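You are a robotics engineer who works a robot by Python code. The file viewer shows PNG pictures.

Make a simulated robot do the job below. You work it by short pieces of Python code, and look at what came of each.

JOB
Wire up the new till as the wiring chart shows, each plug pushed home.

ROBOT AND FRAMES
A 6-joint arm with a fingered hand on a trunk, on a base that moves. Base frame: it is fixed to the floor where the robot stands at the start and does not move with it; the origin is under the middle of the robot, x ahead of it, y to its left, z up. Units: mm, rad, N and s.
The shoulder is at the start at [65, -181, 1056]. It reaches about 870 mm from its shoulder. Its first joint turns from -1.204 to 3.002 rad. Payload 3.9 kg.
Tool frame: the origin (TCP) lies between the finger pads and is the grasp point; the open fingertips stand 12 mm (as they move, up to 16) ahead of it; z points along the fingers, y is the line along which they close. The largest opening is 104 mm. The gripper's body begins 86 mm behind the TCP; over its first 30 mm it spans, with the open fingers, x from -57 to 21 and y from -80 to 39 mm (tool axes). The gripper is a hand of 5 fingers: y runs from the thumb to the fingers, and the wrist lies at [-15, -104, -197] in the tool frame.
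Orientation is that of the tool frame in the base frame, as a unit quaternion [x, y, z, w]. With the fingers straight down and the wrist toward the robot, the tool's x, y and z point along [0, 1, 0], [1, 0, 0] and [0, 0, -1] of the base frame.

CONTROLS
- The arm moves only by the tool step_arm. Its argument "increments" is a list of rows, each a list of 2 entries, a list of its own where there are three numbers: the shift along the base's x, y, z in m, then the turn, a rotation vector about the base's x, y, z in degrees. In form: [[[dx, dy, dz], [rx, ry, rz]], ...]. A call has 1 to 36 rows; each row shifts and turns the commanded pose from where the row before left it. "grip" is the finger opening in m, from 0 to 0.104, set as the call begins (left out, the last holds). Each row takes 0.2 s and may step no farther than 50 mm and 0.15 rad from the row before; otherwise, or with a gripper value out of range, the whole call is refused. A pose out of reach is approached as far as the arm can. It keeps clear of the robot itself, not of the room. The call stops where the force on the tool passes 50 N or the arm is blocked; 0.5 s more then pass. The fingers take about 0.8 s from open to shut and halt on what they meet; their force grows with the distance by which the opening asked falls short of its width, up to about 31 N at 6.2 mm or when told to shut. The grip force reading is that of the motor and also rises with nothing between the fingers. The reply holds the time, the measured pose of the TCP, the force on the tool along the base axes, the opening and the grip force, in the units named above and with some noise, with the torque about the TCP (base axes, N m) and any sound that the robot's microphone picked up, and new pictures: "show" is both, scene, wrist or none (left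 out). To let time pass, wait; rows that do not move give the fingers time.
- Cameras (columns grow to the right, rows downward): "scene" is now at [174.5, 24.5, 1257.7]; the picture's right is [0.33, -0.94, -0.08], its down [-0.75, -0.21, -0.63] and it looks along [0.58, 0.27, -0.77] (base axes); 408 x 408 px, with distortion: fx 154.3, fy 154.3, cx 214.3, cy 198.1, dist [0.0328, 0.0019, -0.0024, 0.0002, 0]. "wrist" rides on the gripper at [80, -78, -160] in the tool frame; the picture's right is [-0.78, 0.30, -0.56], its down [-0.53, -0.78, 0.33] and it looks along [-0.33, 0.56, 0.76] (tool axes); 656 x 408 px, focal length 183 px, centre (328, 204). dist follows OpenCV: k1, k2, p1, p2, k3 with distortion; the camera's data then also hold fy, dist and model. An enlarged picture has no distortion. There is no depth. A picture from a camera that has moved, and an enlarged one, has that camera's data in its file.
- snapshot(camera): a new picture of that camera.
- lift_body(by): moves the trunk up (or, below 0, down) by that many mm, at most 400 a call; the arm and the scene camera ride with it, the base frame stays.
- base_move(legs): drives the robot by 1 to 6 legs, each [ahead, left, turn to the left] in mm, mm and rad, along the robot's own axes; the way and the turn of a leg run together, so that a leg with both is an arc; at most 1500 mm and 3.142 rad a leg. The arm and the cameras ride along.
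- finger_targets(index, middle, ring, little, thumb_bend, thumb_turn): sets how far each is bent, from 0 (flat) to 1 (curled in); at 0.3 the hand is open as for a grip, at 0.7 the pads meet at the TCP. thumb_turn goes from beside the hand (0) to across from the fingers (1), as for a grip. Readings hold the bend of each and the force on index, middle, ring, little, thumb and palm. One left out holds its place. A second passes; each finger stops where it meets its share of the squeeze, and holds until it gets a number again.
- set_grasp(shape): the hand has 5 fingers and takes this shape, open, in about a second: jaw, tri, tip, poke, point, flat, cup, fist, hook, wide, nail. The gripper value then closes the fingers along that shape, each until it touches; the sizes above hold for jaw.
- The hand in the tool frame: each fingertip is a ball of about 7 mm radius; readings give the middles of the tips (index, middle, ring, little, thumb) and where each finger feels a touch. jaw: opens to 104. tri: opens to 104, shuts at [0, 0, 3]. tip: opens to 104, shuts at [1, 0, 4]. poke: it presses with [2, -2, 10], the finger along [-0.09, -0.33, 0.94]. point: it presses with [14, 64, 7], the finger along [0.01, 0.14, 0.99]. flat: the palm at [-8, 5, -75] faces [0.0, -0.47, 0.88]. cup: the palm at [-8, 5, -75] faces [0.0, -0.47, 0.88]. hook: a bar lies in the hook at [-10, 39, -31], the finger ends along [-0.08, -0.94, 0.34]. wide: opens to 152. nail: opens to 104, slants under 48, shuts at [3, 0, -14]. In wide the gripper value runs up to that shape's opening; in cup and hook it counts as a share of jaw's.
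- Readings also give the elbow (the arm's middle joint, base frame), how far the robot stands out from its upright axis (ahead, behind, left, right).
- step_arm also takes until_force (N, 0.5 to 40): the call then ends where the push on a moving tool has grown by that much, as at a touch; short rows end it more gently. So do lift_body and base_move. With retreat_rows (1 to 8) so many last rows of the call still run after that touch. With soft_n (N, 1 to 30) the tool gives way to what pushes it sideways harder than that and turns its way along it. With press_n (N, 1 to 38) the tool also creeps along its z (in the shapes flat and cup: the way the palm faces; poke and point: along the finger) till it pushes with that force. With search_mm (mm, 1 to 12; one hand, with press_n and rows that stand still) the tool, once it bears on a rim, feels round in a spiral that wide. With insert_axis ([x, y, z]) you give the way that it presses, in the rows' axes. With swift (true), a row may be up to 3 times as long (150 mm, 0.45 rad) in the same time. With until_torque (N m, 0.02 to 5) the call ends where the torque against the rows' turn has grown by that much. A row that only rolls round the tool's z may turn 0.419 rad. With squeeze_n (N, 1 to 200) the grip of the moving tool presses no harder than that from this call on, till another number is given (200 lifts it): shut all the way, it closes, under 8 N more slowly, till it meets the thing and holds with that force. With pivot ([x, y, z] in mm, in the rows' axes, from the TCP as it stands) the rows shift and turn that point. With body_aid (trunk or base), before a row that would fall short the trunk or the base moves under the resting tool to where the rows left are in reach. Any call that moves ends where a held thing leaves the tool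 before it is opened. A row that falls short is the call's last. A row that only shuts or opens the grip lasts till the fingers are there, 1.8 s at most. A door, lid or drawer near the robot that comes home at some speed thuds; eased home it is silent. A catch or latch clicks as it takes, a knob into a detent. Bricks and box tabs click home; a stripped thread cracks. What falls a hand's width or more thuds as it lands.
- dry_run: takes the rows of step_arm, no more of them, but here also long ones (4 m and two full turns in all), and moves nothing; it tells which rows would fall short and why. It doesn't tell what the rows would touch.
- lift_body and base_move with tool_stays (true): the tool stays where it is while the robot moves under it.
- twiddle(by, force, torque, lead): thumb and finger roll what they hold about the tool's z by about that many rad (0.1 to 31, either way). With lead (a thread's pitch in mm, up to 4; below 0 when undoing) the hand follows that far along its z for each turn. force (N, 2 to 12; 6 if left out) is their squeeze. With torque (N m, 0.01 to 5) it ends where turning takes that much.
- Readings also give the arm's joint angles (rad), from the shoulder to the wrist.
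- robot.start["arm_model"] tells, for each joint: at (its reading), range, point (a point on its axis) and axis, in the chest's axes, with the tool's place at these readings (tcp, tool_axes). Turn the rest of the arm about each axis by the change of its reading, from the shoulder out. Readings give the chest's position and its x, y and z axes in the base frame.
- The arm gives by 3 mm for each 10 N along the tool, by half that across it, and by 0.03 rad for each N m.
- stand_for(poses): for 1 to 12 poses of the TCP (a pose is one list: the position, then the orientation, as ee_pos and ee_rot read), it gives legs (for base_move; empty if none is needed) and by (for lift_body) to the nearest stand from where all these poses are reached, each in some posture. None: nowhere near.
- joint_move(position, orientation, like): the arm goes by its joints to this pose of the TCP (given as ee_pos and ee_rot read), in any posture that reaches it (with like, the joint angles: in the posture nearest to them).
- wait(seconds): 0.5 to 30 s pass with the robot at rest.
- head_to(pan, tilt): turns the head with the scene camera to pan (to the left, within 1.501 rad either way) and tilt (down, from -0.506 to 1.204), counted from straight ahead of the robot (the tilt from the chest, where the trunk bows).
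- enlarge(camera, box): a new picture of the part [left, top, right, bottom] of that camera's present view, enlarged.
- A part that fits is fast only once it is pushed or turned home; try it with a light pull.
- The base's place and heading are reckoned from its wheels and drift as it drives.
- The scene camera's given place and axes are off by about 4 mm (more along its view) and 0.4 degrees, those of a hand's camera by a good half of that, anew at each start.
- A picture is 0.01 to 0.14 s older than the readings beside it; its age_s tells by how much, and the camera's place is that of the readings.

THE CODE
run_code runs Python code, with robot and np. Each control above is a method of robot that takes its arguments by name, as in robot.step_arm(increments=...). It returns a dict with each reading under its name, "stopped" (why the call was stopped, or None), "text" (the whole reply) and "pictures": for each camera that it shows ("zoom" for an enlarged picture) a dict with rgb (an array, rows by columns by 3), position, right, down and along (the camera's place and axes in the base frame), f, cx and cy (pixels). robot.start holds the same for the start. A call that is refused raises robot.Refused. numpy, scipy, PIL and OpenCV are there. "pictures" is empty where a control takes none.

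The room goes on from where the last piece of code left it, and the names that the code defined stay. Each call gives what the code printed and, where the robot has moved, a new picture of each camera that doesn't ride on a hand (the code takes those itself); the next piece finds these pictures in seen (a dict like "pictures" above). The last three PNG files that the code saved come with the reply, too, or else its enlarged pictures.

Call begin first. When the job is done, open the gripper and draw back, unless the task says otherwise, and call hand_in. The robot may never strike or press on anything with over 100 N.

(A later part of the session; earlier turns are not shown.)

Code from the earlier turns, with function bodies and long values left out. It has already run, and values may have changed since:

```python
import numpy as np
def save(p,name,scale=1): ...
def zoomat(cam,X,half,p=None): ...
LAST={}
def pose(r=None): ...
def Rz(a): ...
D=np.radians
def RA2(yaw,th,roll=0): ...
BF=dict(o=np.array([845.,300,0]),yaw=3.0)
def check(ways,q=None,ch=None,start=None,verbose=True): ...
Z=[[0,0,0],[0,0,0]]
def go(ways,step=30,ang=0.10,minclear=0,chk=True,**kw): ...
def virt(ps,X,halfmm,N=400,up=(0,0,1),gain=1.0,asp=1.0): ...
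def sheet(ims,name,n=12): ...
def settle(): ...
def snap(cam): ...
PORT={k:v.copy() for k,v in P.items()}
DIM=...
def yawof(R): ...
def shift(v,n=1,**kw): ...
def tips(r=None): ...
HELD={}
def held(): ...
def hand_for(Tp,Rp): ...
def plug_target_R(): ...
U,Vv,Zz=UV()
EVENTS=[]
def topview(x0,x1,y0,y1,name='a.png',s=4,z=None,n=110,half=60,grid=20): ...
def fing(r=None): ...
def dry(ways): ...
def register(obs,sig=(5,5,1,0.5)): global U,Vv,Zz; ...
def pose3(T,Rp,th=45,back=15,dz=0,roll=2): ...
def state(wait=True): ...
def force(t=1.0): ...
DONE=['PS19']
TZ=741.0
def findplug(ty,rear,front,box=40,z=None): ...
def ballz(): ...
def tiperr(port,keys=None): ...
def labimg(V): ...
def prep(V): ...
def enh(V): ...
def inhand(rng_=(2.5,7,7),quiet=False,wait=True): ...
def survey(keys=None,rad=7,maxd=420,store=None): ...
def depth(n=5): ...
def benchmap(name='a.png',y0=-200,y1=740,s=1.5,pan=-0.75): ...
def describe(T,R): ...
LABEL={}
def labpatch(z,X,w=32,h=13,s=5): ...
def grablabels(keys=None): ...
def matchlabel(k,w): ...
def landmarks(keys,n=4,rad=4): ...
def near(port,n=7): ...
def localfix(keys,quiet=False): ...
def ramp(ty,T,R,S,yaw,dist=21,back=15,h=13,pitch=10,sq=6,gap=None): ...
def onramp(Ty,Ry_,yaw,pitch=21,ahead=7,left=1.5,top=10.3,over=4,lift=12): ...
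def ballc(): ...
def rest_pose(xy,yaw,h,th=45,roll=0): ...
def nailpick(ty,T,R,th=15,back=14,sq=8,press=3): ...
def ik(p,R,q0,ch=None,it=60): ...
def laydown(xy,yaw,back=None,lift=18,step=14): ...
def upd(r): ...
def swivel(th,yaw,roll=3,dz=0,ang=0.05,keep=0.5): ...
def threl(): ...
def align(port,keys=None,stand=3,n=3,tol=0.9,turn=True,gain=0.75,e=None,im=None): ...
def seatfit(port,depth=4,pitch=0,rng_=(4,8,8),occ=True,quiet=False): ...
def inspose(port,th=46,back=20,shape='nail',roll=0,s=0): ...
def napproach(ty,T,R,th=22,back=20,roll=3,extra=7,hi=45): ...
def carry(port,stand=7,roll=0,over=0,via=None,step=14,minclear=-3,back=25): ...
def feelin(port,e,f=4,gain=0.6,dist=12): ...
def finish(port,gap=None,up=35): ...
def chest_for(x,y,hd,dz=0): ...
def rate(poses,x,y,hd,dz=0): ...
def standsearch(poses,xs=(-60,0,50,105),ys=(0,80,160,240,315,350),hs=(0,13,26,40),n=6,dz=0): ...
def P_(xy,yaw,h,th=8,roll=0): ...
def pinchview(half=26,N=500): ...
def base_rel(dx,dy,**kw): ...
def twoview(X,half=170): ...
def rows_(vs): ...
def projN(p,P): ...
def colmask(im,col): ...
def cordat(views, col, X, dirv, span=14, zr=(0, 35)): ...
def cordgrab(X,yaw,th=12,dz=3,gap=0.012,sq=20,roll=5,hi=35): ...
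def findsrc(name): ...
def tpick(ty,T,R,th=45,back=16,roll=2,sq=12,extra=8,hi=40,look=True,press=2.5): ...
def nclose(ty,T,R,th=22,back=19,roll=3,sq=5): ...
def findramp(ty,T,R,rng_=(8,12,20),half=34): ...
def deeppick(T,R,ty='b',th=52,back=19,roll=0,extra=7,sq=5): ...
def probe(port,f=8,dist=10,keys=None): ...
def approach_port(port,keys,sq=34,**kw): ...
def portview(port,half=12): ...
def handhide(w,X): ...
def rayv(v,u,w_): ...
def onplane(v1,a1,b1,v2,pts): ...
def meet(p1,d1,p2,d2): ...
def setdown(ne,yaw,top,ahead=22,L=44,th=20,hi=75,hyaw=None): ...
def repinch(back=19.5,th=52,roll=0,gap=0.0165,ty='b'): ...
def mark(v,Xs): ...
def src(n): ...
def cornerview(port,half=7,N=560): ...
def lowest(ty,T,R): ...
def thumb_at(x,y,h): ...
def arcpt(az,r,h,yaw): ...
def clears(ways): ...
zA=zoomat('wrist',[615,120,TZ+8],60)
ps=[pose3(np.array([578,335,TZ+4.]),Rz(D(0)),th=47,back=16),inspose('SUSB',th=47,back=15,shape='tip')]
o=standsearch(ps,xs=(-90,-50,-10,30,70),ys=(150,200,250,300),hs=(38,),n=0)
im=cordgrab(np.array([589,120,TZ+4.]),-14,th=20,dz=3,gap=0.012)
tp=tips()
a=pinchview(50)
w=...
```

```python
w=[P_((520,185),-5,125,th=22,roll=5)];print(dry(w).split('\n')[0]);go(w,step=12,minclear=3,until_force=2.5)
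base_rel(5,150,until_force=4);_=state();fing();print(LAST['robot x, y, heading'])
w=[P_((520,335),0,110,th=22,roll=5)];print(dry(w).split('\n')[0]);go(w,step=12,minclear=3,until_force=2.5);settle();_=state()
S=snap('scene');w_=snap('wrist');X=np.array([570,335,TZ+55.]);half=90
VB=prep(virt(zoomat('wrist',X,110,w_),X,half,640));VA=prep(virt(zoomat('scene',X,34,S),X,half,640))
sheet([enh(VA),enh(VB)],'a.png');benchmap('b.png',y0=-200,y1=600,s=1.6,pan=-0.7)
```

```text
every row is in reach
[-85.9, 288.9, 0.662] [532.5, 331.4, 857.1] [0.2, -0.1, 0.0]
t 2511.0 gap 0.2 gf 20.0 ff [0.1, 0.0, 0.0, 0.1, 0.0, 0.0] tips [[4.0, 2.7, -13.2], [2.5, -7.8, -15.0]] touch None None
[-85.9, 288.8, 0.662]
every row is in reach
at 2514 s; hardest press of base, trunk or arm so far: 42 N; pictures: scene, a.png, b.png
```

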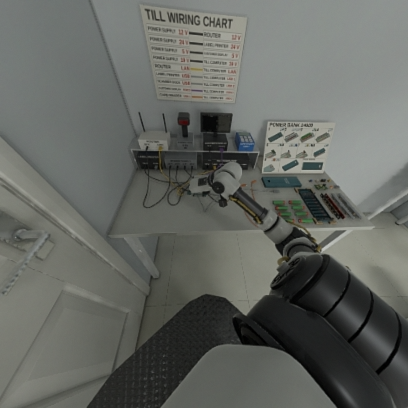

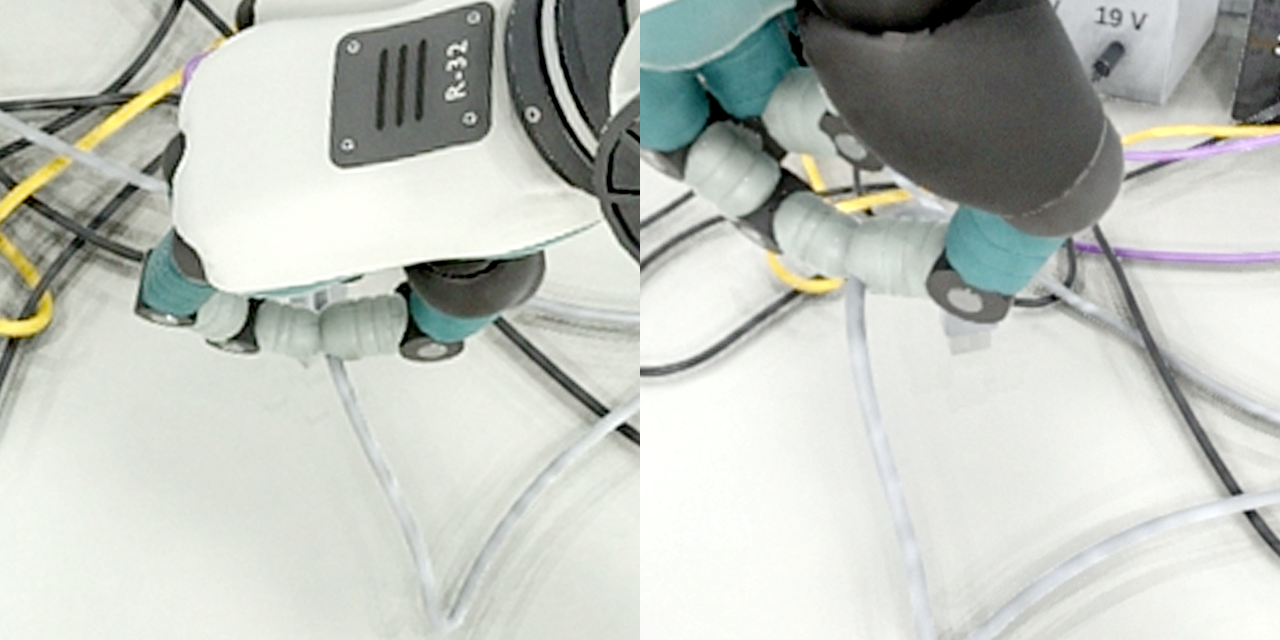

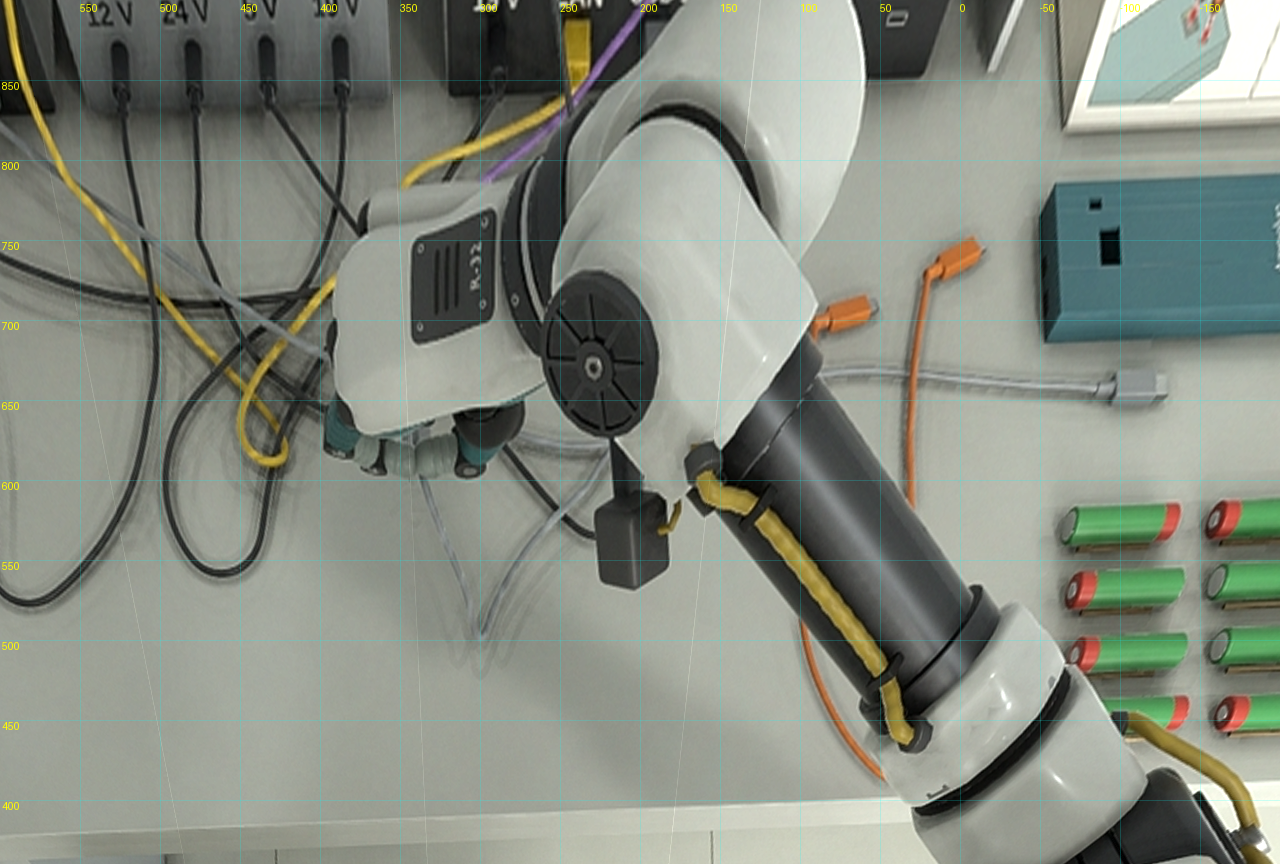

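```python
P,dd=meet(VB['position'],rayv(VB,330,351),VA['position'],rayv(VA,305,362));print(P-[0,0,TZ],dd)
p,Rm=pose();H=p+Rm@tips().mean(0);print(H-[0,0,TZ])
def arcdown(P,H,az,Ltot,yaw,th=22,hend=18,tipxy=None,dh=2.5):
    # hand path that lays a hanging plug toward azimuth az (direction from tip to hand)
    off=H-P;t=np.array(tipxy if tipxy is not None else P[:2],float);h0=off[2]+dh-2
    r0=np.hypot(*off[:2]);az0=np.degrees(np.arctan2(off[1],off[0]));az=az0+((az-az0+180)%360-180);L0=np.hypot(r0,off[2]);e0=np.arctan2(off[2],r0);e1=np.arcsin(hend/Ltot)
    ways=[P_(t+off[:2],yaw,h0+12,th=th,roll=5)]
    for s in (0,.15,.3,.5,.75,1):
        L=L0+(Ltot-L0)*min(1,s*2.2);e=e0+(e1-e0)*s;a=D(az0+(az-az0)*min(1,s*3))
        ways.append(P_(t+L*np.cos(e)*np.array([np.cos(a),np.sin(a)]),yaw,min(h0,L*np.sin(e)+dh),th=th,roll=5))
    return ways
ways=arcdown(P,H,172,116,0,tipxy=(590,335))
for w_ in ways: print((w_[0]+w_[1]@ballc()-[0,0,TZ]).round())
print(dry(ways).split('\n')[0]);print(check(ways))
```

```text
[581.04 338.87  29.88] 6.3748260597757085
[521.56 332.55 106.89]
[531. 329.  90.]
[531. 329.  78.]
[518. 335.  77.]
[506. 345.  72.]
[491. 349.  61.]
[482. 350.  42.]
[477. 351.  20.]
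every row is in reach
check: clear (14.1, 'hand8', 'table') margin 0.49 q6 1.11 q [ 0.07  0.53  0.    1.99  0.78 -1.11 -0.82]
((14.1, 'hand8', 'table'), np.float64(0.4874232453498455), array([ 0.07,  0.53,  0.  ,  1.99,  0.78, -1.11, -0.82]))
at 2514 s; hardest press of base, trunk or arm so far: 42 N; pictures: scene
```

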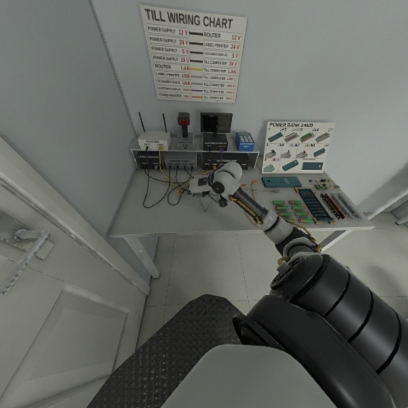

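```python
ways=arcdown(P,H,192,116,5,tipxy=(583,342))
print(dry(ways).split('\n')[0])
go(ways,step=6,ang=0.06,minclear=3,until_force=2.5);_=state();a=pinchview(60)
shift([0,0,-5],3,until_force=1.2);upd(robot.step_arm(increments=[Z]*3,grip=0.013));shift([0,0,35],4)
upd(robot.set_grasp(shape='tip'));upd(robot.step_arm(increments=[Z],grip=0.024))
go(P_((545,335),8,75,th=45,roll=2),minclear=5,step=15);settle();_=state()
topview(470,660,260,420,'a.png',s=4.5,z=TZ+4);sheet([a],'b.png')
```

```text
every row is in reach
at 2529 s; hardest press of base, trunk or arm so far: 42 N; pictures: scene, a.png, b.png
```

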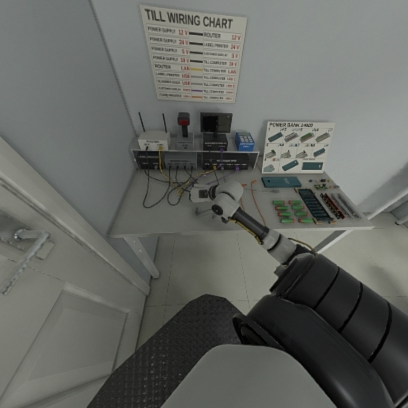

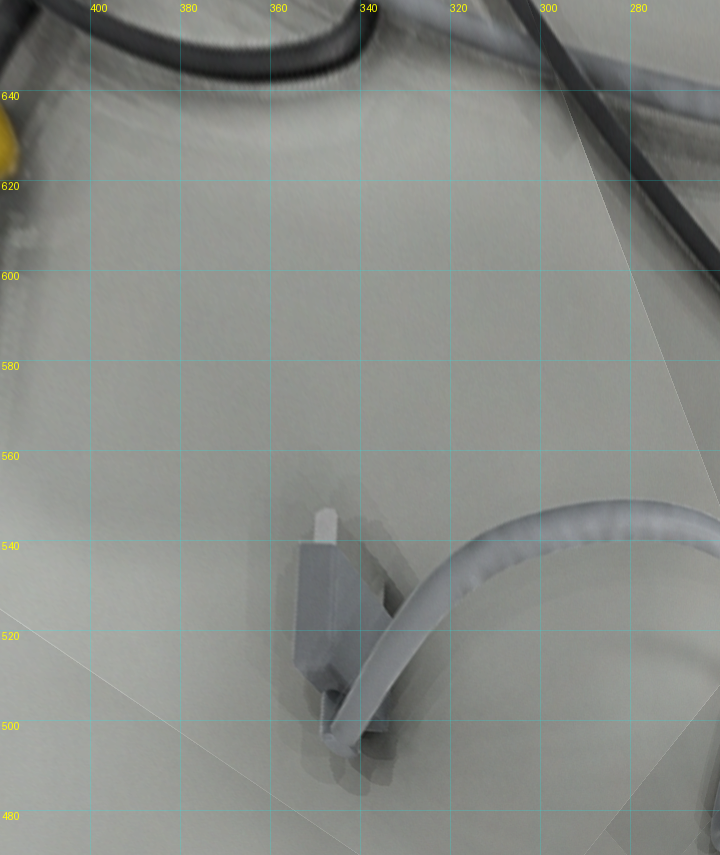

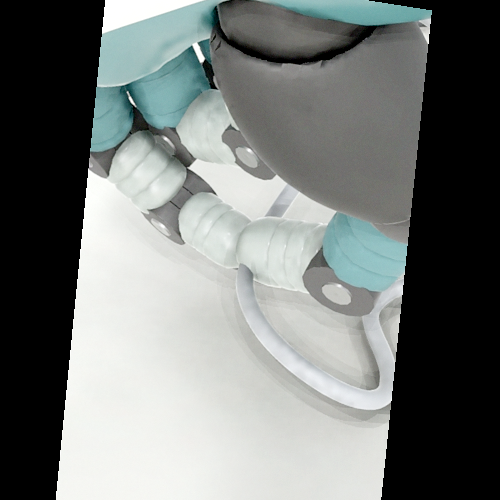

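```python
zA=zoomat('wrist',[520,320,TZ+10],110);save(snap('wrist'),'c.png',1.5)
go(P_((570,330),0,170,th=28,roll=2),minclear=5,step=20);settle();_=state()
topview(420,700,150,420,'a.png',s=3.4,z=TZ+4,n=100,half=70)
S=snap('scene');X=np.array([540,280,TZ+10.]);sheet([enh(prep(virt(zA,np.array([520,320,TZ+10.]),70,600))),enh(prep(virt(zoomat('scene',X,40,S),X,130,600)))],'b.png')
```

```text
at 2532 s; hardest press of base, trunk or arm so far: 42 N; pictures: scene, c.png, a.png, b.png
```

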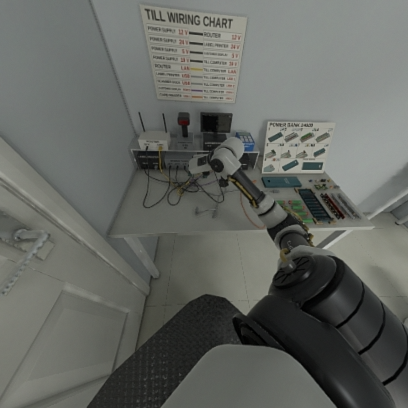

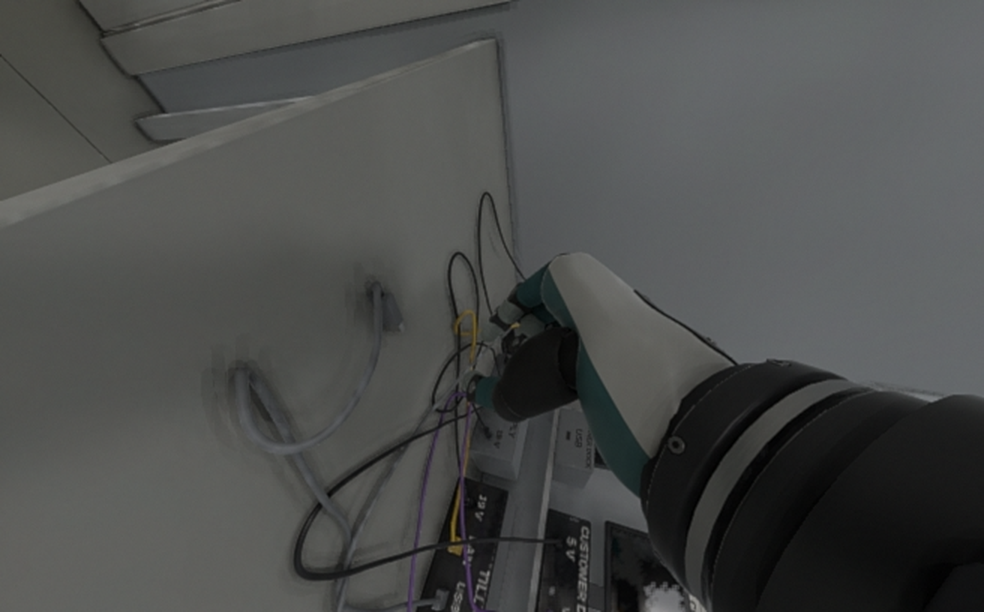

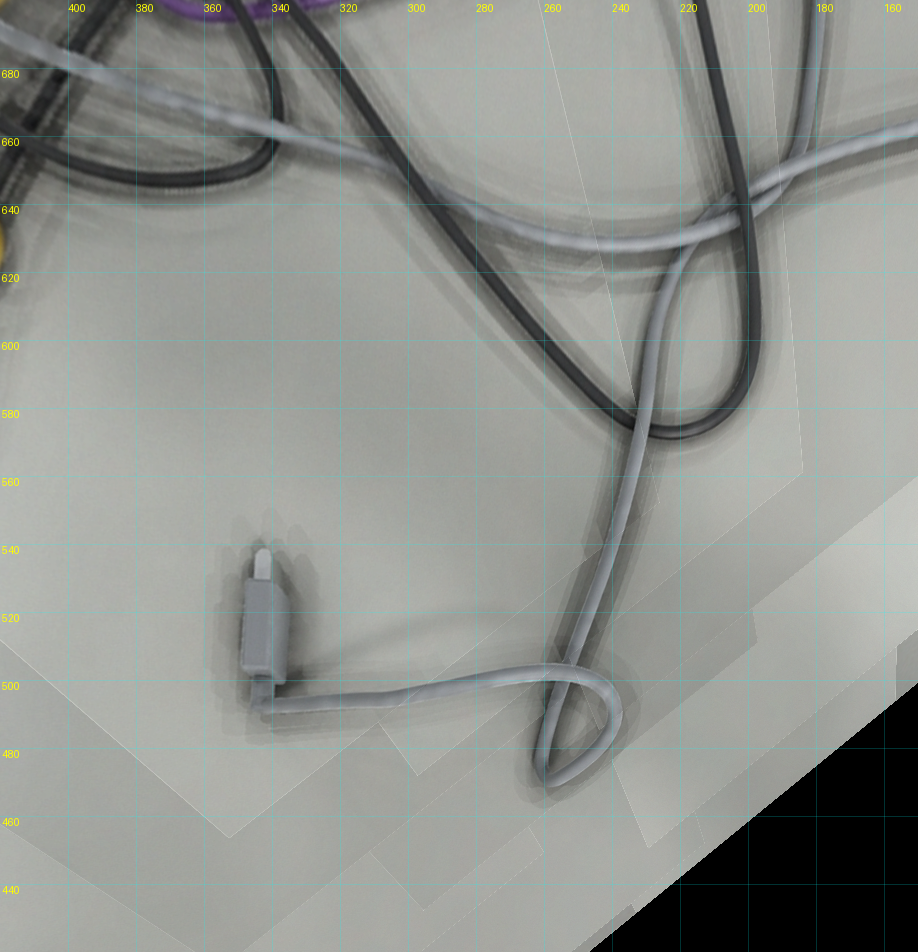

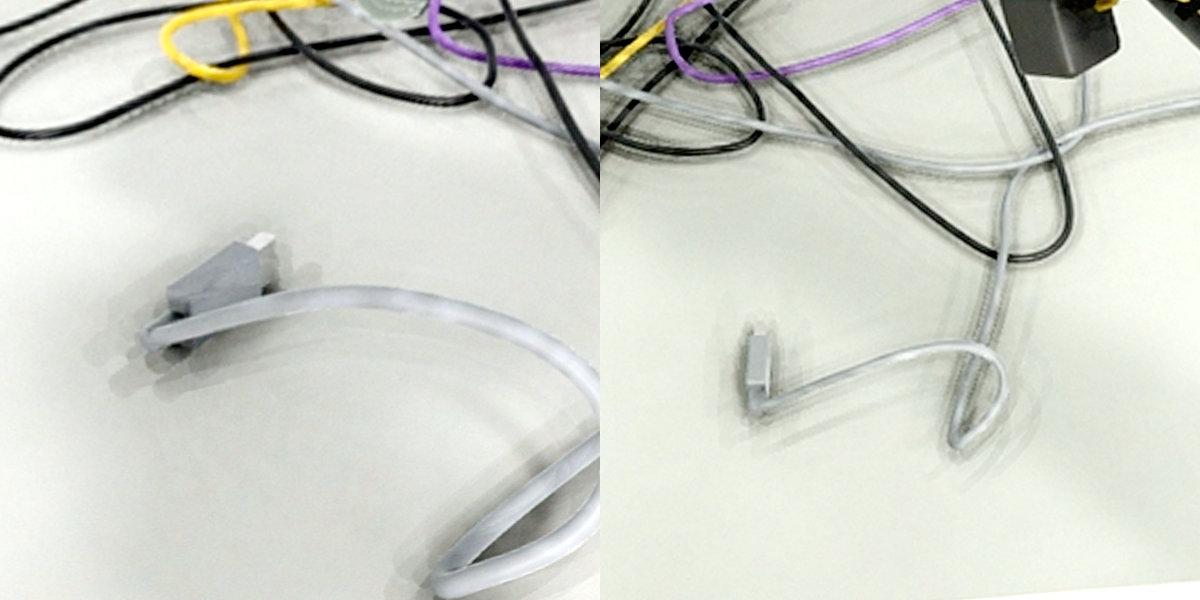

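```python
DIM['w']=dict(L=25.6,W=8,H=16,Lt=9,Wt=4.5,Ht=12)
upd(robot.step_arm(increments=[Z]*2,grip=0.044))
go(P_((520,350),0,70,th=30,roll=2),minclear=5,step=20);settle();_=state()
T,R,im=findplug('w',(499,340),(524,340));describe(T,R)
Rl=Rz(D(yawof(R)));Tl=np.r_[T[:2],TZ];Rg=Rl@RA2(0,30,2)
go([thumb_at(-9,-15,35),thumb_at(-9,-15,13.5)],minclear=2,step=6,until_force=1.5);_=state();print(ballz());a=pinchview(50)
rows=[[((Rl[:,1]*a_+np.array([0,0,b_]))/1000).tolist(),[0,0,0]] for a_,b_ in ((3,0),(2,0.4),(2,0.8),(2,0.6),(2,0.4),(2,0.2),(2,0),(1.5,0))]
r=upd(robot.step_arm(increments=rows+[Z],until_force=2.5));shift([0,-4,25],3,hold=1);_=state()
sheet([im,a,pinchview(60)],'a.png');topview(460,580,280,400,'b.png',s=5,z=TZ+4);None
```

```text
plug [524.09 338.94 749.42] yaw -3.9 [-0.16  0.31  0.08 -0.   -0.02 -0.07]
plug [524.09 338.94 749.42] ypr [-3.92 -0.96 -0.16] axis height front/mid/rear [8.4, 8.2, 8.0]
[13.9, 12.9]
at 2543 s; hardest press of base, trunk or arm so far: 42 N; pictures: scene, a.png, b.png
```

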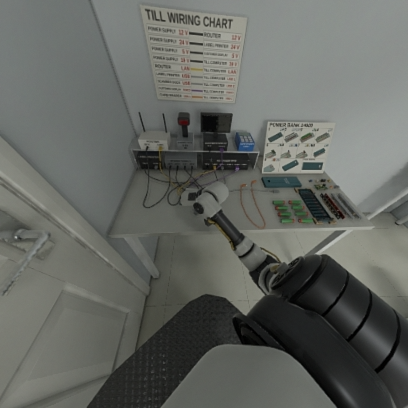

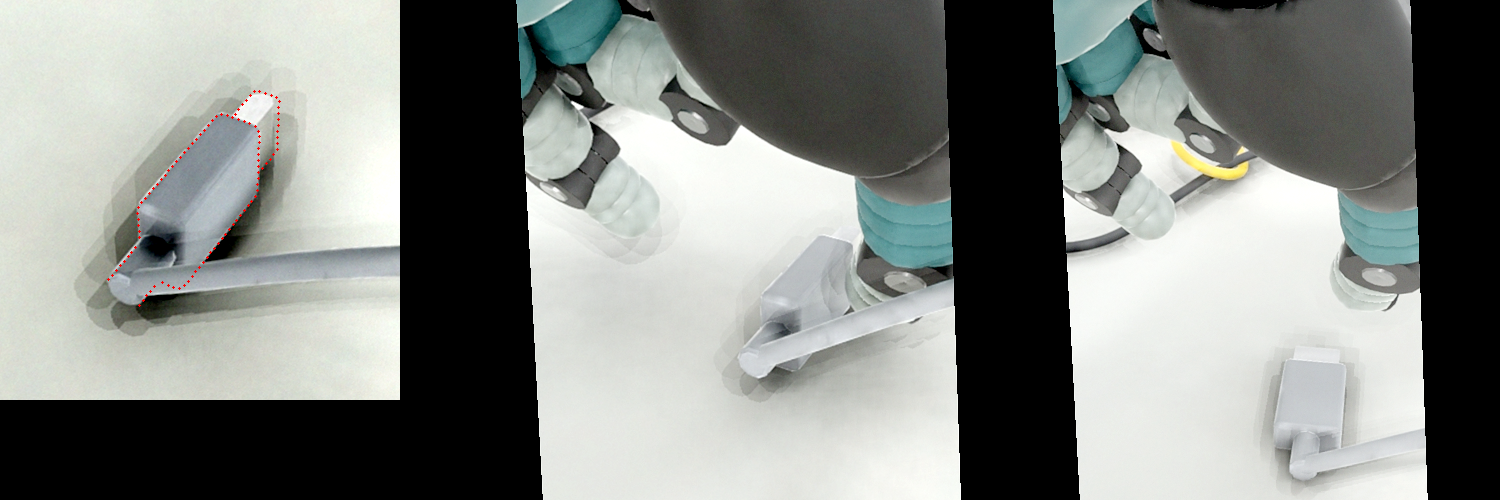

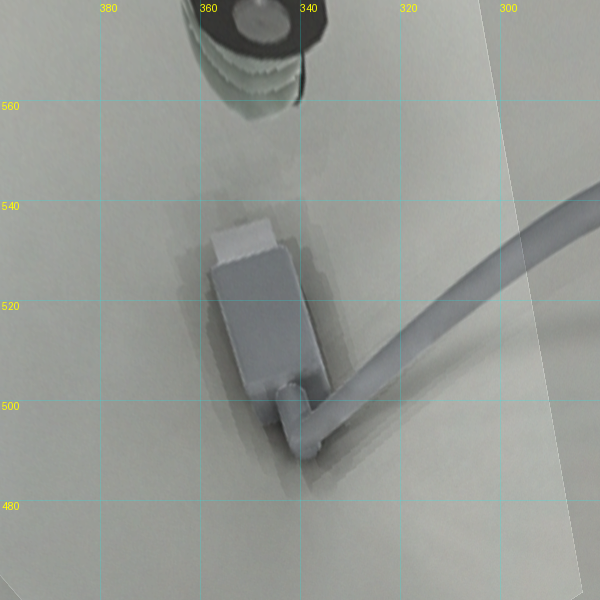

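```python
T,R,im=findplug('u',(499,341),(524,349));describe(T,R)
im0=tpick('u',T,R,th=47,back=16,roll=1,sq=12,press=5,hi=35)
shift([0,0,6],2,hold=1);upd(robot.step_arm(increments=[Z]*2,grip=0.0,squeeze_n=18));fing();d=depth(2);im1,V=inhand(rng_=(3,6,8));print(threl())
sheet([im0,im1],'a.png')
```

```text
plug [524.57 348.93 745.42] yaw 16.4 [ 0.86  0.23  0.22 -0.01 -0.01 -0.02]
plug [524.57 348.93 745.42] ypr [16.39 -0.56 -0.5 ] axis height front/mid/rear [4.4, 4.3, 4.2]
plug [524.28 348.99 745.91] ypr [15.59 -1.13 -0.03] axis height front/mid/rear [4.9, 4.6, 4.4]
  >> 2550.1 stopped in row 9: the force on the tool changed by as much as was asked; the commanded pos {}
t 2551.8 gap 8.2 gf 12.1 ff [14.8, 0.1, 0.0, 0.0, 12.6, 0.0] tips [[-0.8, 13.0, 3.8], [-0.9, -11.3, 2.8]] touch [1.7, 10.3, 4.9] [-0.5, -7.1, 4.1]
balls [7.3, 7.7]
t 2553.6 gap 6.9 gf 8.8 ff [9.2, 0.1, 0.1, 0.0, 9.3, 0.0] tips [[1.3, 11.6, 4.7], [-0.3, -12.9, 2.7]] touch [1.0, 8.0, 3.5] [-0.7, -7.5, 3.4]
touch [[1.2, 8.0, 4.2], [-0.8, -7.9, 4.5]] depth [0.2  0.87] mean 0.53 gf 8.6
in hand: score 0.58 pinch [-16.77   0.29   2.06] ypr [13.85 -0.71 -0.4 ] moved [ 2.3  0.1  0.7 -1.5  0.1]
47.664381213548126
at 2555 s; hardest press of base, trunk or arm so far: 42 N; pictures: scene, a.png
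```

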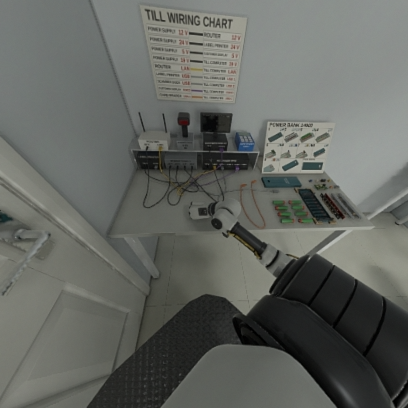

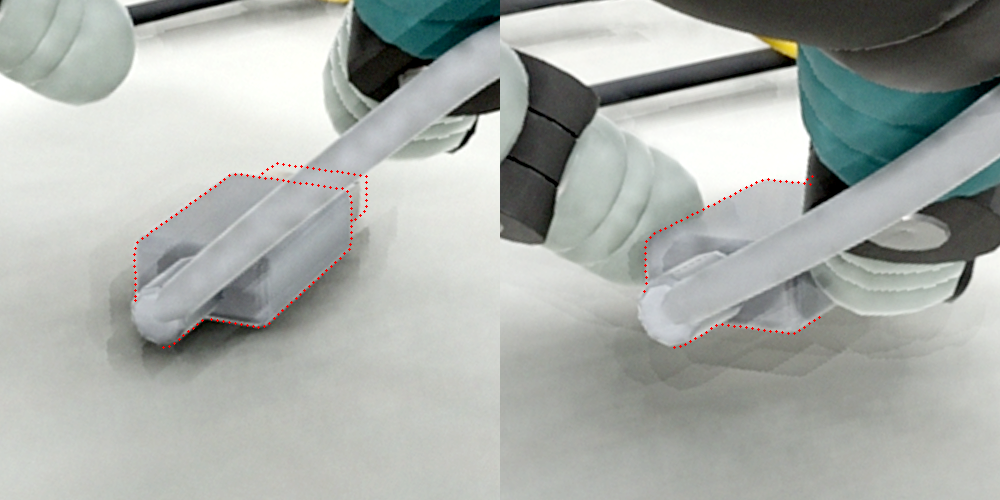

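```python
Rp=plug_target_R();Tc,Rc=held()
w=[hand_for(Tc+[5,0,35],Rc),hand_for(np.array([575,385,TZ+110.]),Rp),hand_for(np.array([600,400,TZ+140.]),Rp)]
print(dry(w).split('\n')[0]);go(w,step=12,ang=0.08,minclear=4,until_force=3);_=state();fing()
print(rate([hand_for(PORT['SUSB'],Rp)],55,280,38)[0])
base_rel(140,-10,until_force=4);_=state();fing();print(force(0.6))
im1,V=inhand(rng_=(3,8,8));print(threl())
ob=[];ims,o=survey(keys=[k for k in PORT if k not in DONE],store=ob,maxd=520,rad=14);print(o)
print(localfix(['PS5','PS19','PS24','T19','TLAN','D5']))
sheet([im1,portview('SUSB',40)],'a.png');save(snap('wrist'),'c.png',1.5)
```

```text
every row is in reach
t 2562.7 gap 6.9 gf 8.3 ff [9.2, 0.0, 0.0, 0.0, 9.3, 0.0] tips [[1.3, 11.6, 4.7], [-1.3, -14.1, 3.9]] touch [1.6, 8.2, 3.7] [0.0, -8.2, 3.6]
0.37833753979460577
[55.9, 276.6, 0.66] [719.3, 389.1, 887.1] [1.5, 0.5, 0.1]
t 2566.7 gap 6.9 gf 8.1 ff [9.2, 0.0, 0.0, 0.0, 9.2, 0.0] tips [[1.3, 11.6, 4.7], [-1.3, -14.1, 3.9]] touch [0.6, 7.5, 3.2] [-0.3, -7.4, 4.2]
[ 0.39 -0.14  0.12]
in hand: score 0.42 pinch [-16.63  -0.09   1.83] ypr [ 3.25  0.91 -0.17] moved [ 0.1 -0.2  0.7  0.9 -0.3]
48.343461919581216
{}
  local ['PS5*', 'PS19*', 'T19*', 'TLAN*'] [0.35 1.23 0.07] rms 0.53
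[0.29 1.25 0.07]
at 2568 s; hardest press of base, trunk or arm so far: 42 N; pictures: scene, a.png, c.png
```

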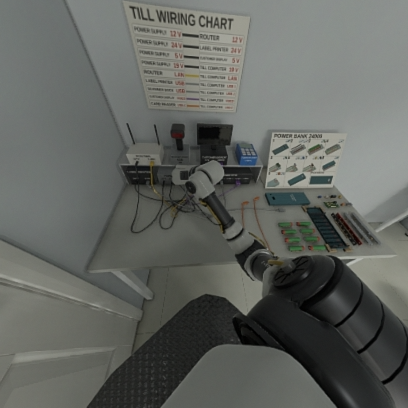

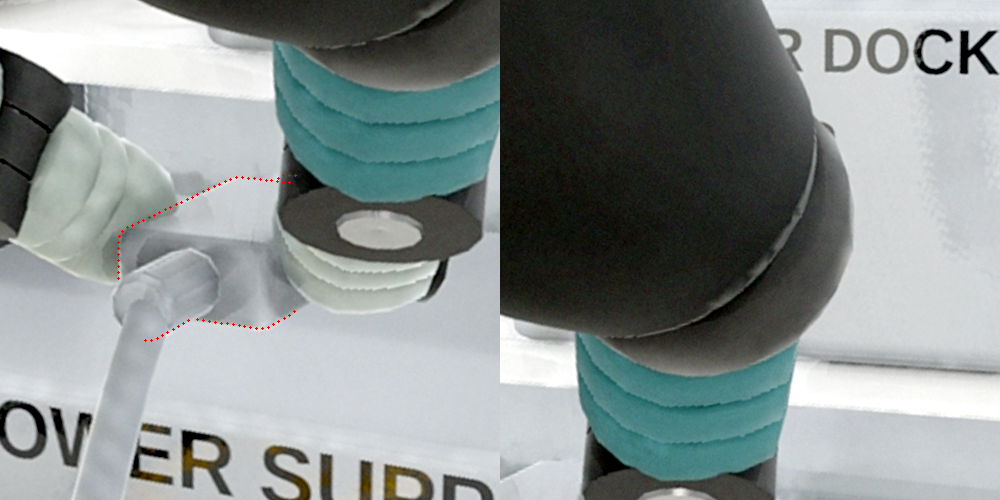

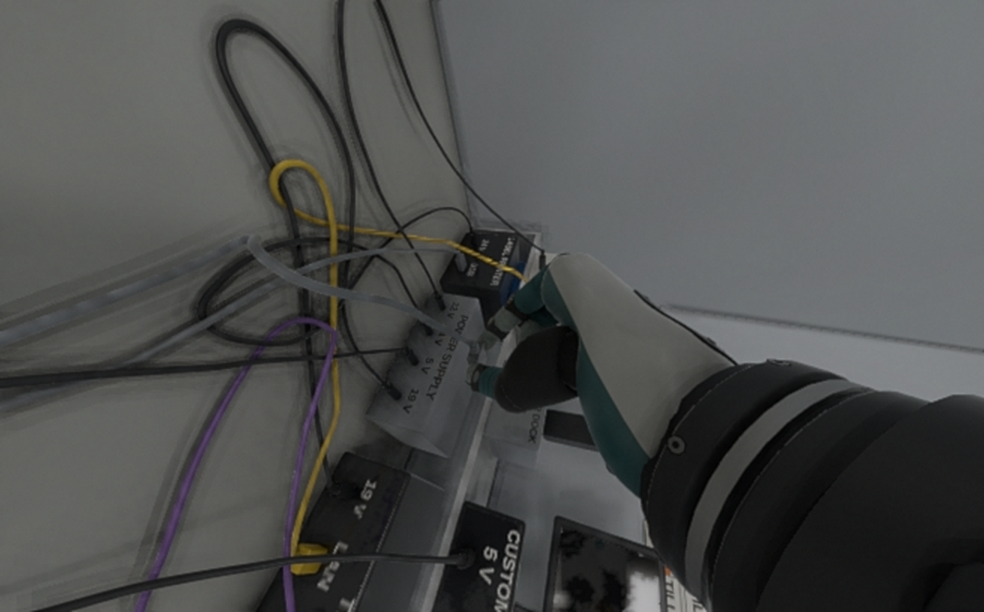

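```python
pn,Rn=hand_for(PORT['SUSB']-U*(9+48)+Vv*14,Rp);pe,_R=hand_for(PORT['SUSB'],Rp)
print(dry([(pn,Rn),(pe,Rn)]).split('\n')[0]);print(check([(pn,Rn),(pe,Rn)]))
go((pn,Rn),step=12,minclear=4,until_force=3);settle();_=state();print(force(0.6));_=state()
ob=[];ims,o=survey(keys=['SUSB'],store=ob,maxd=520,rad=9);print(o)
print(localfix(['PS5','PS19','PS24','T19']));print(localfix(['SUSB']))
im1,V=inhand(rng_=(2,5,5));print(threl())
sheet([im1,portview('SUSB',40)],'a.png')
```

```text
every row is in reach
check: clear (18.6, 'hand12', 'scan') margin 0.63 q6 1.11 q [ 0.72  0.36  0.    1.5   0.57 -1.11 -1.28]
((18.6, 'hand12', 'scan'), np.float64(0.630008623992595), array([ 0.72,  0.36,  0.  ,  1.5 ,  0.57, -1.11, -1.28]))
[-0.5   0.04 -0.2 ]
{'SUSB': array([ 0.  ,  0.31, -0.22])}
  local ['PS5*', 'PS19*', 'T19*'] [-0.26 -0.03 -0.07] rms 0.73
[-0.26 -0.04 -0.07]
  local ['SUSB'] [-0.02  0.3  -0.22] rms 0.01
[-0.04  0.3  -0.22]
in hand: score 0.46 pinch [-16.66   0.15   2.49] ypr [ 1.64 -1.04  0.11] moved [-0.1  0.4 -0.8 -1.3  1.2]
47.25695206924018
at 2574 s; hardest press of base, trunk or arm so far: 42 N; pictures: scene, a.png
```

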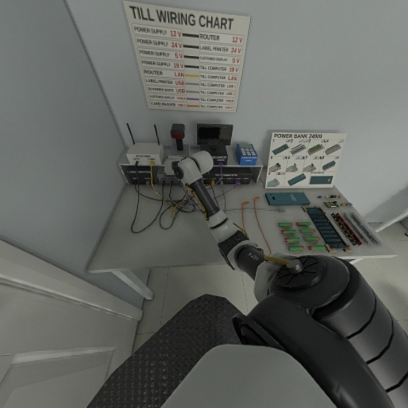

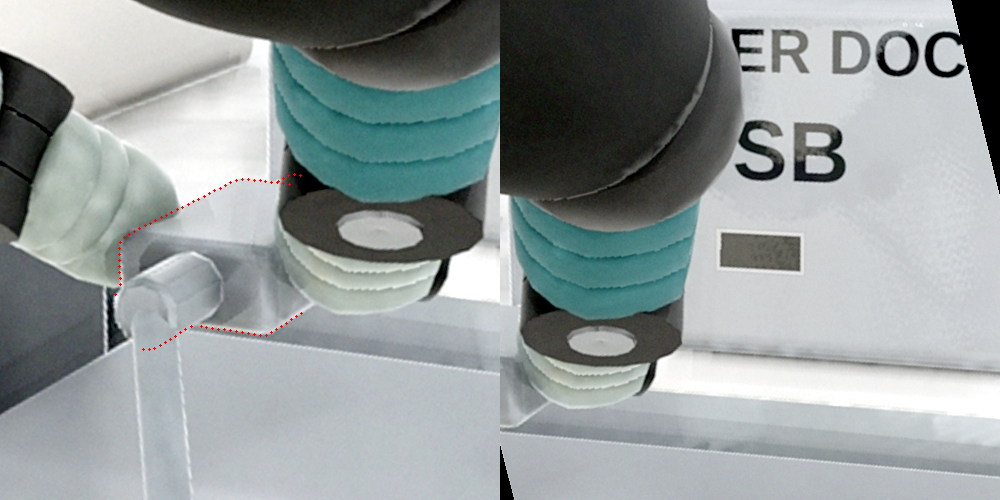

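```python
K=['PS5','PS19','PS24','T19']
H0=dict(HELD)
carry('SUSB',stand=4.5,step=8,minclear=4)
im1,e=tiperr('SUSB',K);print(threl())
sheet([im1]+cornerview('SUSB',half=10,N=500),'a.png')
```

```text
t 2576.2 gap 6.9 gf 8.2 ff [9.1, 0.2, 0.0, 0.0, 9.3, 0.0] tips [[0.8, 12.0, 4.5], [-1.3, -14.1, 3.9]] touch [0.4, 7.7, 4.7] [-0.2, -8.5, 4.4]
in hand: score 0.53 pinch [-16.75   0.01   2.24] ypr [ 3.2   0.08 -0.44] moved [ 0.1 -0.2  0.   1.  -1.3]
in hand: score 0.50 pinch [-16.69   0.13   2.44] ypr [ 3.09 -0.07  1.76] moved [-0.   0.3 -0.1  0.3  1.7]
  local ['PS5*', 'PS19*', 'PS24*', 'T19*'] [-1.26  0.27  0.44] rms 0.86
  tip error [-3.13  1.17  0.79]
47.39930459878333
at 2577 s; hardest press of base, trunk or arm so far: 42 N; pictures: scene, a.png
```

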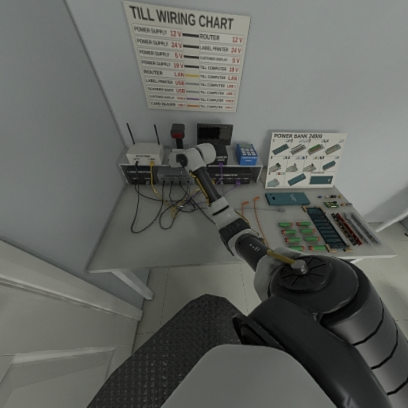

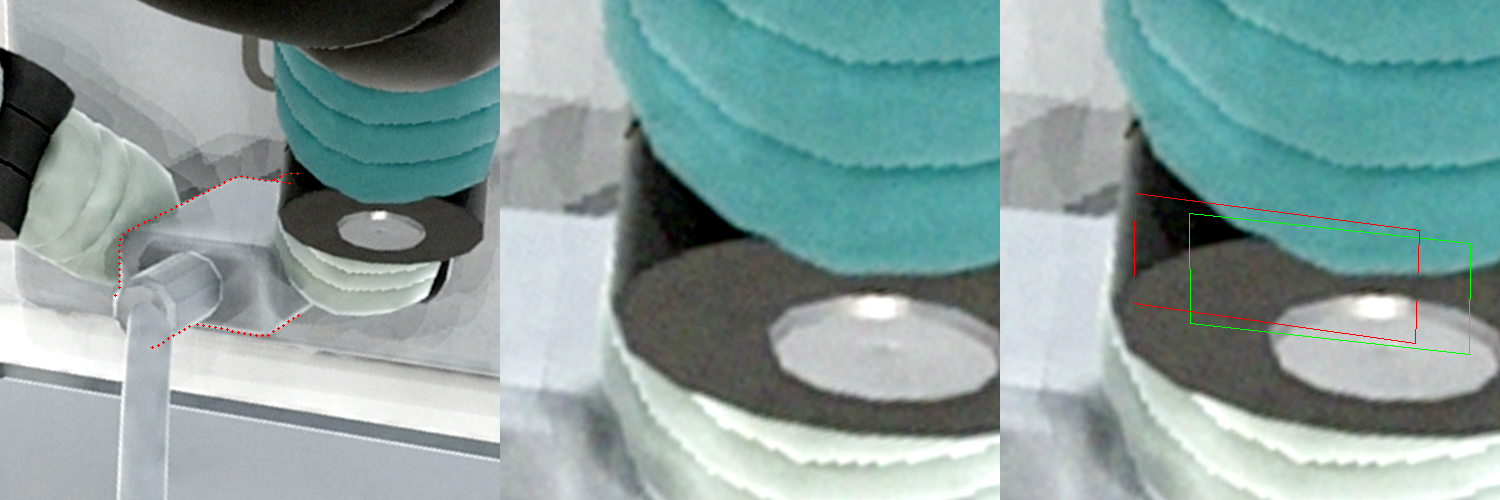

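```python
im1,e=feelin('SUSB',e,f=4,gain=0.75);fing()
sheet([im1]+cornerview('SUSB',half=10,N=500)[1:],'a.png')
```

```text
>> 2580.3 stopped in row 9: the force on the tool changed by as much as was asked; the commanded pos {}
  moved [ 3.68 -0.48  0.6 ] -> depth by hand 0.6 force [-2.79 -0.54  0.3 ] base [-0.37 -0.17  0.06]
in hand: score 0.63 pinch [-16.76   0.16   3.74] ypr [ 3.48 -1.19  1.17] moved [-0.8  0.9 -1.1  0.5 -0.7]
in hand: score 0.60 pinch [-16.89   0.17   3.77] ypr [ 3.17 -0.92  1.98] moved [-0.1 -0.1  0.5 -0.4  0.7]
  local ['RLAN*', 'PS5*', 'PS19*', 'PS24*'] [-1.58  0.66 -0.04] rms 0.27
  tip error [ 1.49 -0.03  0.  ]
t 2581.4 gap 6.9 gf 18.1 ff [18.2, 0.0, 0.0, 0.0, 18.7, 0.0] tips [[0.8, 12.0, 4.5], [-1.6, -12.2, 2.7]] touch [1.2, 8.0, 4.0] [-0.1, -8.0, 4.0]
at 2581 s; hardest press of base, trunk or arm so far: 42 N; pictures: scene, a.png
```

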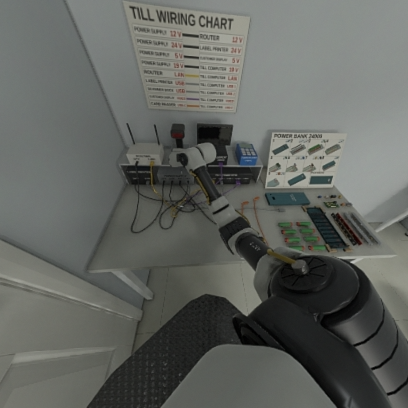

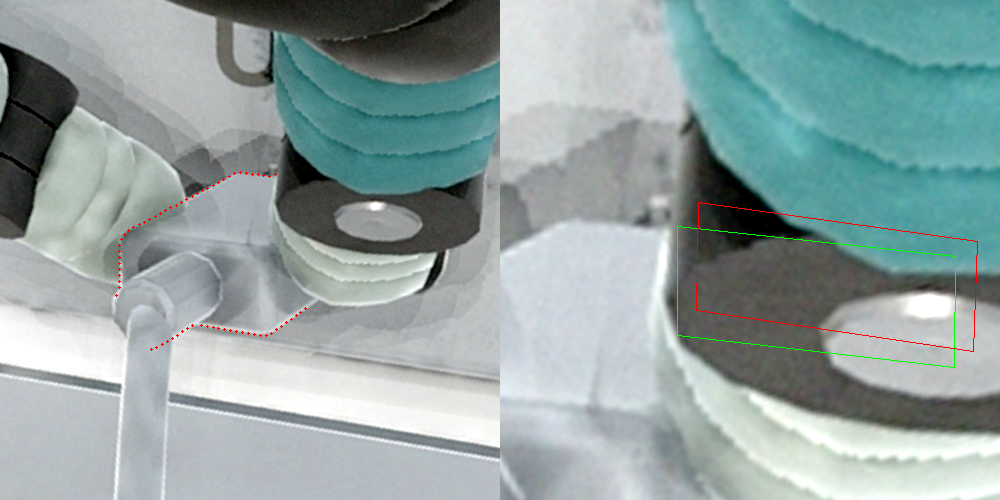

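```python
shift(-Zz*1.2,2);_=state(False);p0=pose()[0]
r=shift(U*9-Zz*0.8,11,until_force=7);print(force(0.6));_=state(False);print((pose()[0]-p0)@Rz(D(BF['yaw'])))
im1,e=tiperr('SUSB',K);fing()
sheet([im1],'a.png')
```

```text
>> 2584.8 stopped in row 11: the force on the tool changed by as much as was asked; the commanded po {}
[-4.67 -0.12  1.4 ]
[ 1.06 -0.65 -0.88]
in hand: score 0.53 pinch [-16.68   0.04   2.97] ypr [ 1.83 -5.38 -0.19] moved [-0.2  0.6 -5.1 -0.8 -2.8]
in hand: score 0.55 pinch [-16.71   0.     2.99] ypr [ 1.81 -5.47 -0.31] moved [-0.   0.1 -0.1 -0.3 -0.5]
  local ['PS5*', 'PS19*', 'PS24*', 'T19*'] [-1.1  -0.14 -0.61] rms 0.68
  tip error [ 3.08 -0.26  0.45]
t 2585.9 gap 7.0 gf 18.0 ff [18.7, 0.0, 0.0, 0.1, 19.1, 0.0] tips [[0.8, 12.0, 4.5], [-0.3, -12.2, 3.0]] touch [0.6, 8.3, 4.3] [1.3, -8.3, 4.3]
at 2586 s; hardest press of base, trunk or arm so far: 42 N; pictures: scene, a.png
```

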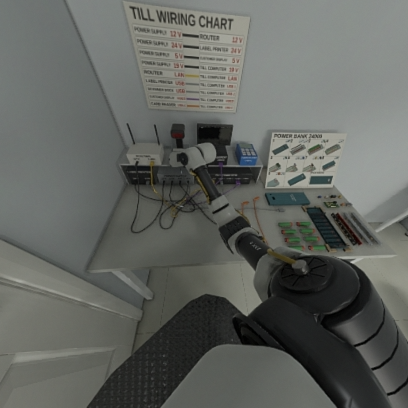

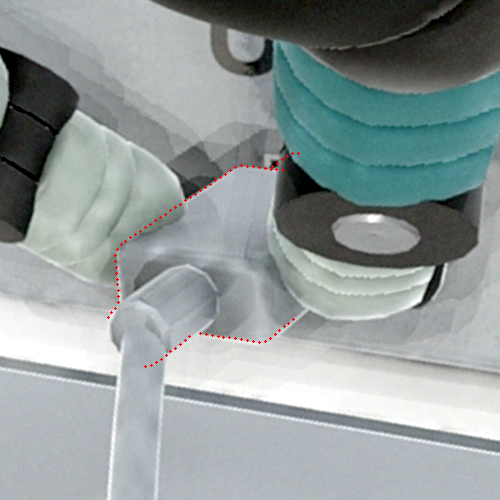

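```python
shift(Zz*1.1,2,hold=1);n0=len(EVENTS)
r=shift(U*16-Zz*0.5+Vv*0.5,16,until_force=14);print(r['wrist_force']);fing()
im,e=tiperr('SUSB',K);ok=any('snap' in str(ev) for ev in EVENTS[n0:]);print(ok)
ims=[im]
if ok: ims+=finish('SUSB')
sheet(ims,'a.png');print(DONE)
```

```text
>> 2590.1 stopped in row 15: the force on the tool changed by as much as was asked; the commanded po {'heard': 'snap'}
[-8.6, -2.8, 1.6]
t 2590.1 gap 6.6 gf 17.4 ff [18.7, 0.1, 0.2, 0.0, 20.8, 0.0] tips [[0.8, 12.0, 4.5], [1.2, -13.5, 2.7]] touch [2.0, 8.2, 4.0] [1.4, -8.2, 3.6]
in hand: score 0.60 pinch [-16.71  -0.14   3.52] ypr [ 2.38 -1.82  2.74] moved [-0.9  0.5  3.1  0.5  1.3]
in hand: score 0.65 pinch [-16.45  -0.05   3.42] ypr [ 2.19 -1.98  2.21] moved [-0.   0.   0.   0.1 -0.5]
  local ['PS5*', 'PS19*', 'PS24*', 'T19*'] [-0.56  0.56  0.1 ] rms 0.91
  tip error [8.54 0.17 0.2 ]
True
unloaded [-0.05  0.85 -0.49]
['PS19', 'PS24', 'P24', 'PS12', 'T19', 'TLAN', 'TU1', 'PS5', 'PUSB', 'R12', 'RLAN', 'TV', 'D5', 'DV', 'SUSB']
at 2598 s; hardest press of base, trunk or arm so far: 42 N; pictures: scene, a.png
```

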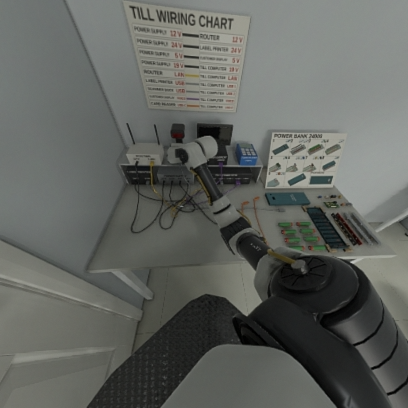

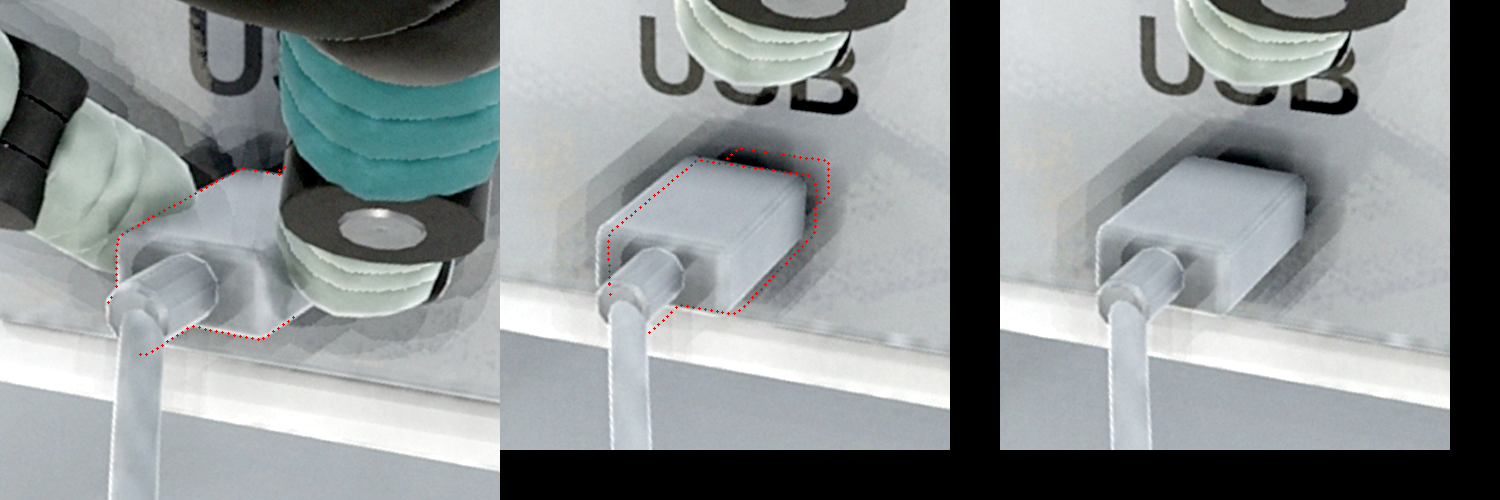

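```python
p,Rm=pose();go([(p+[-60,-5,25],Rm)],minclear=5,step=25)
bx,by,h=LAST['robot x, y, heading'];base_rel(0-bx,100-by);_=state()
w=[P_((700,70),-10,160,th=28,roll=3)];print(dry(w).split('\n')[0]);go(w,minclear=5,step=25);settle();_=state()
ob=[];ims,o=survey(keys=[k for k in PORT if k not in DONE],store=ob,maxd=520,rad=14);print(o)
if len(ob)>=2: register(ob)
grablabels();print(list(LABEL))
topview(540,870,-170,260,'a.png',s=3,z=TZ+4,n=110,half=60);benchmap('b.png',y0=-200,y1=600,s=1.6,pan=-0.55)
```

```text
[4.7, 97.5, 0.67] [683.4, 234.5, 960.2] [-0.6, 0.2, -0.5]
every row is in reach
{'TU2': array([ 0.  ,  0.44, -1.12]), 'TC': array([ 0.  ,  0.25, -1.08])}
register [-1.1   0.04 -0.18 -0.03] rms 0.18362678788721798 2
too few
['PUSB', 'PS12', 'PS24', 'PS5', 'P24', 'R12', 'RLAN', 'PS19', 'T19', 'TLAN', 'TU1', 'DV', 'TU2', 'TV', 'TC']
at 2606 s; hardest press of base, trunk or arm so far: 42 N; pictures: scene, a.png, b.png
```

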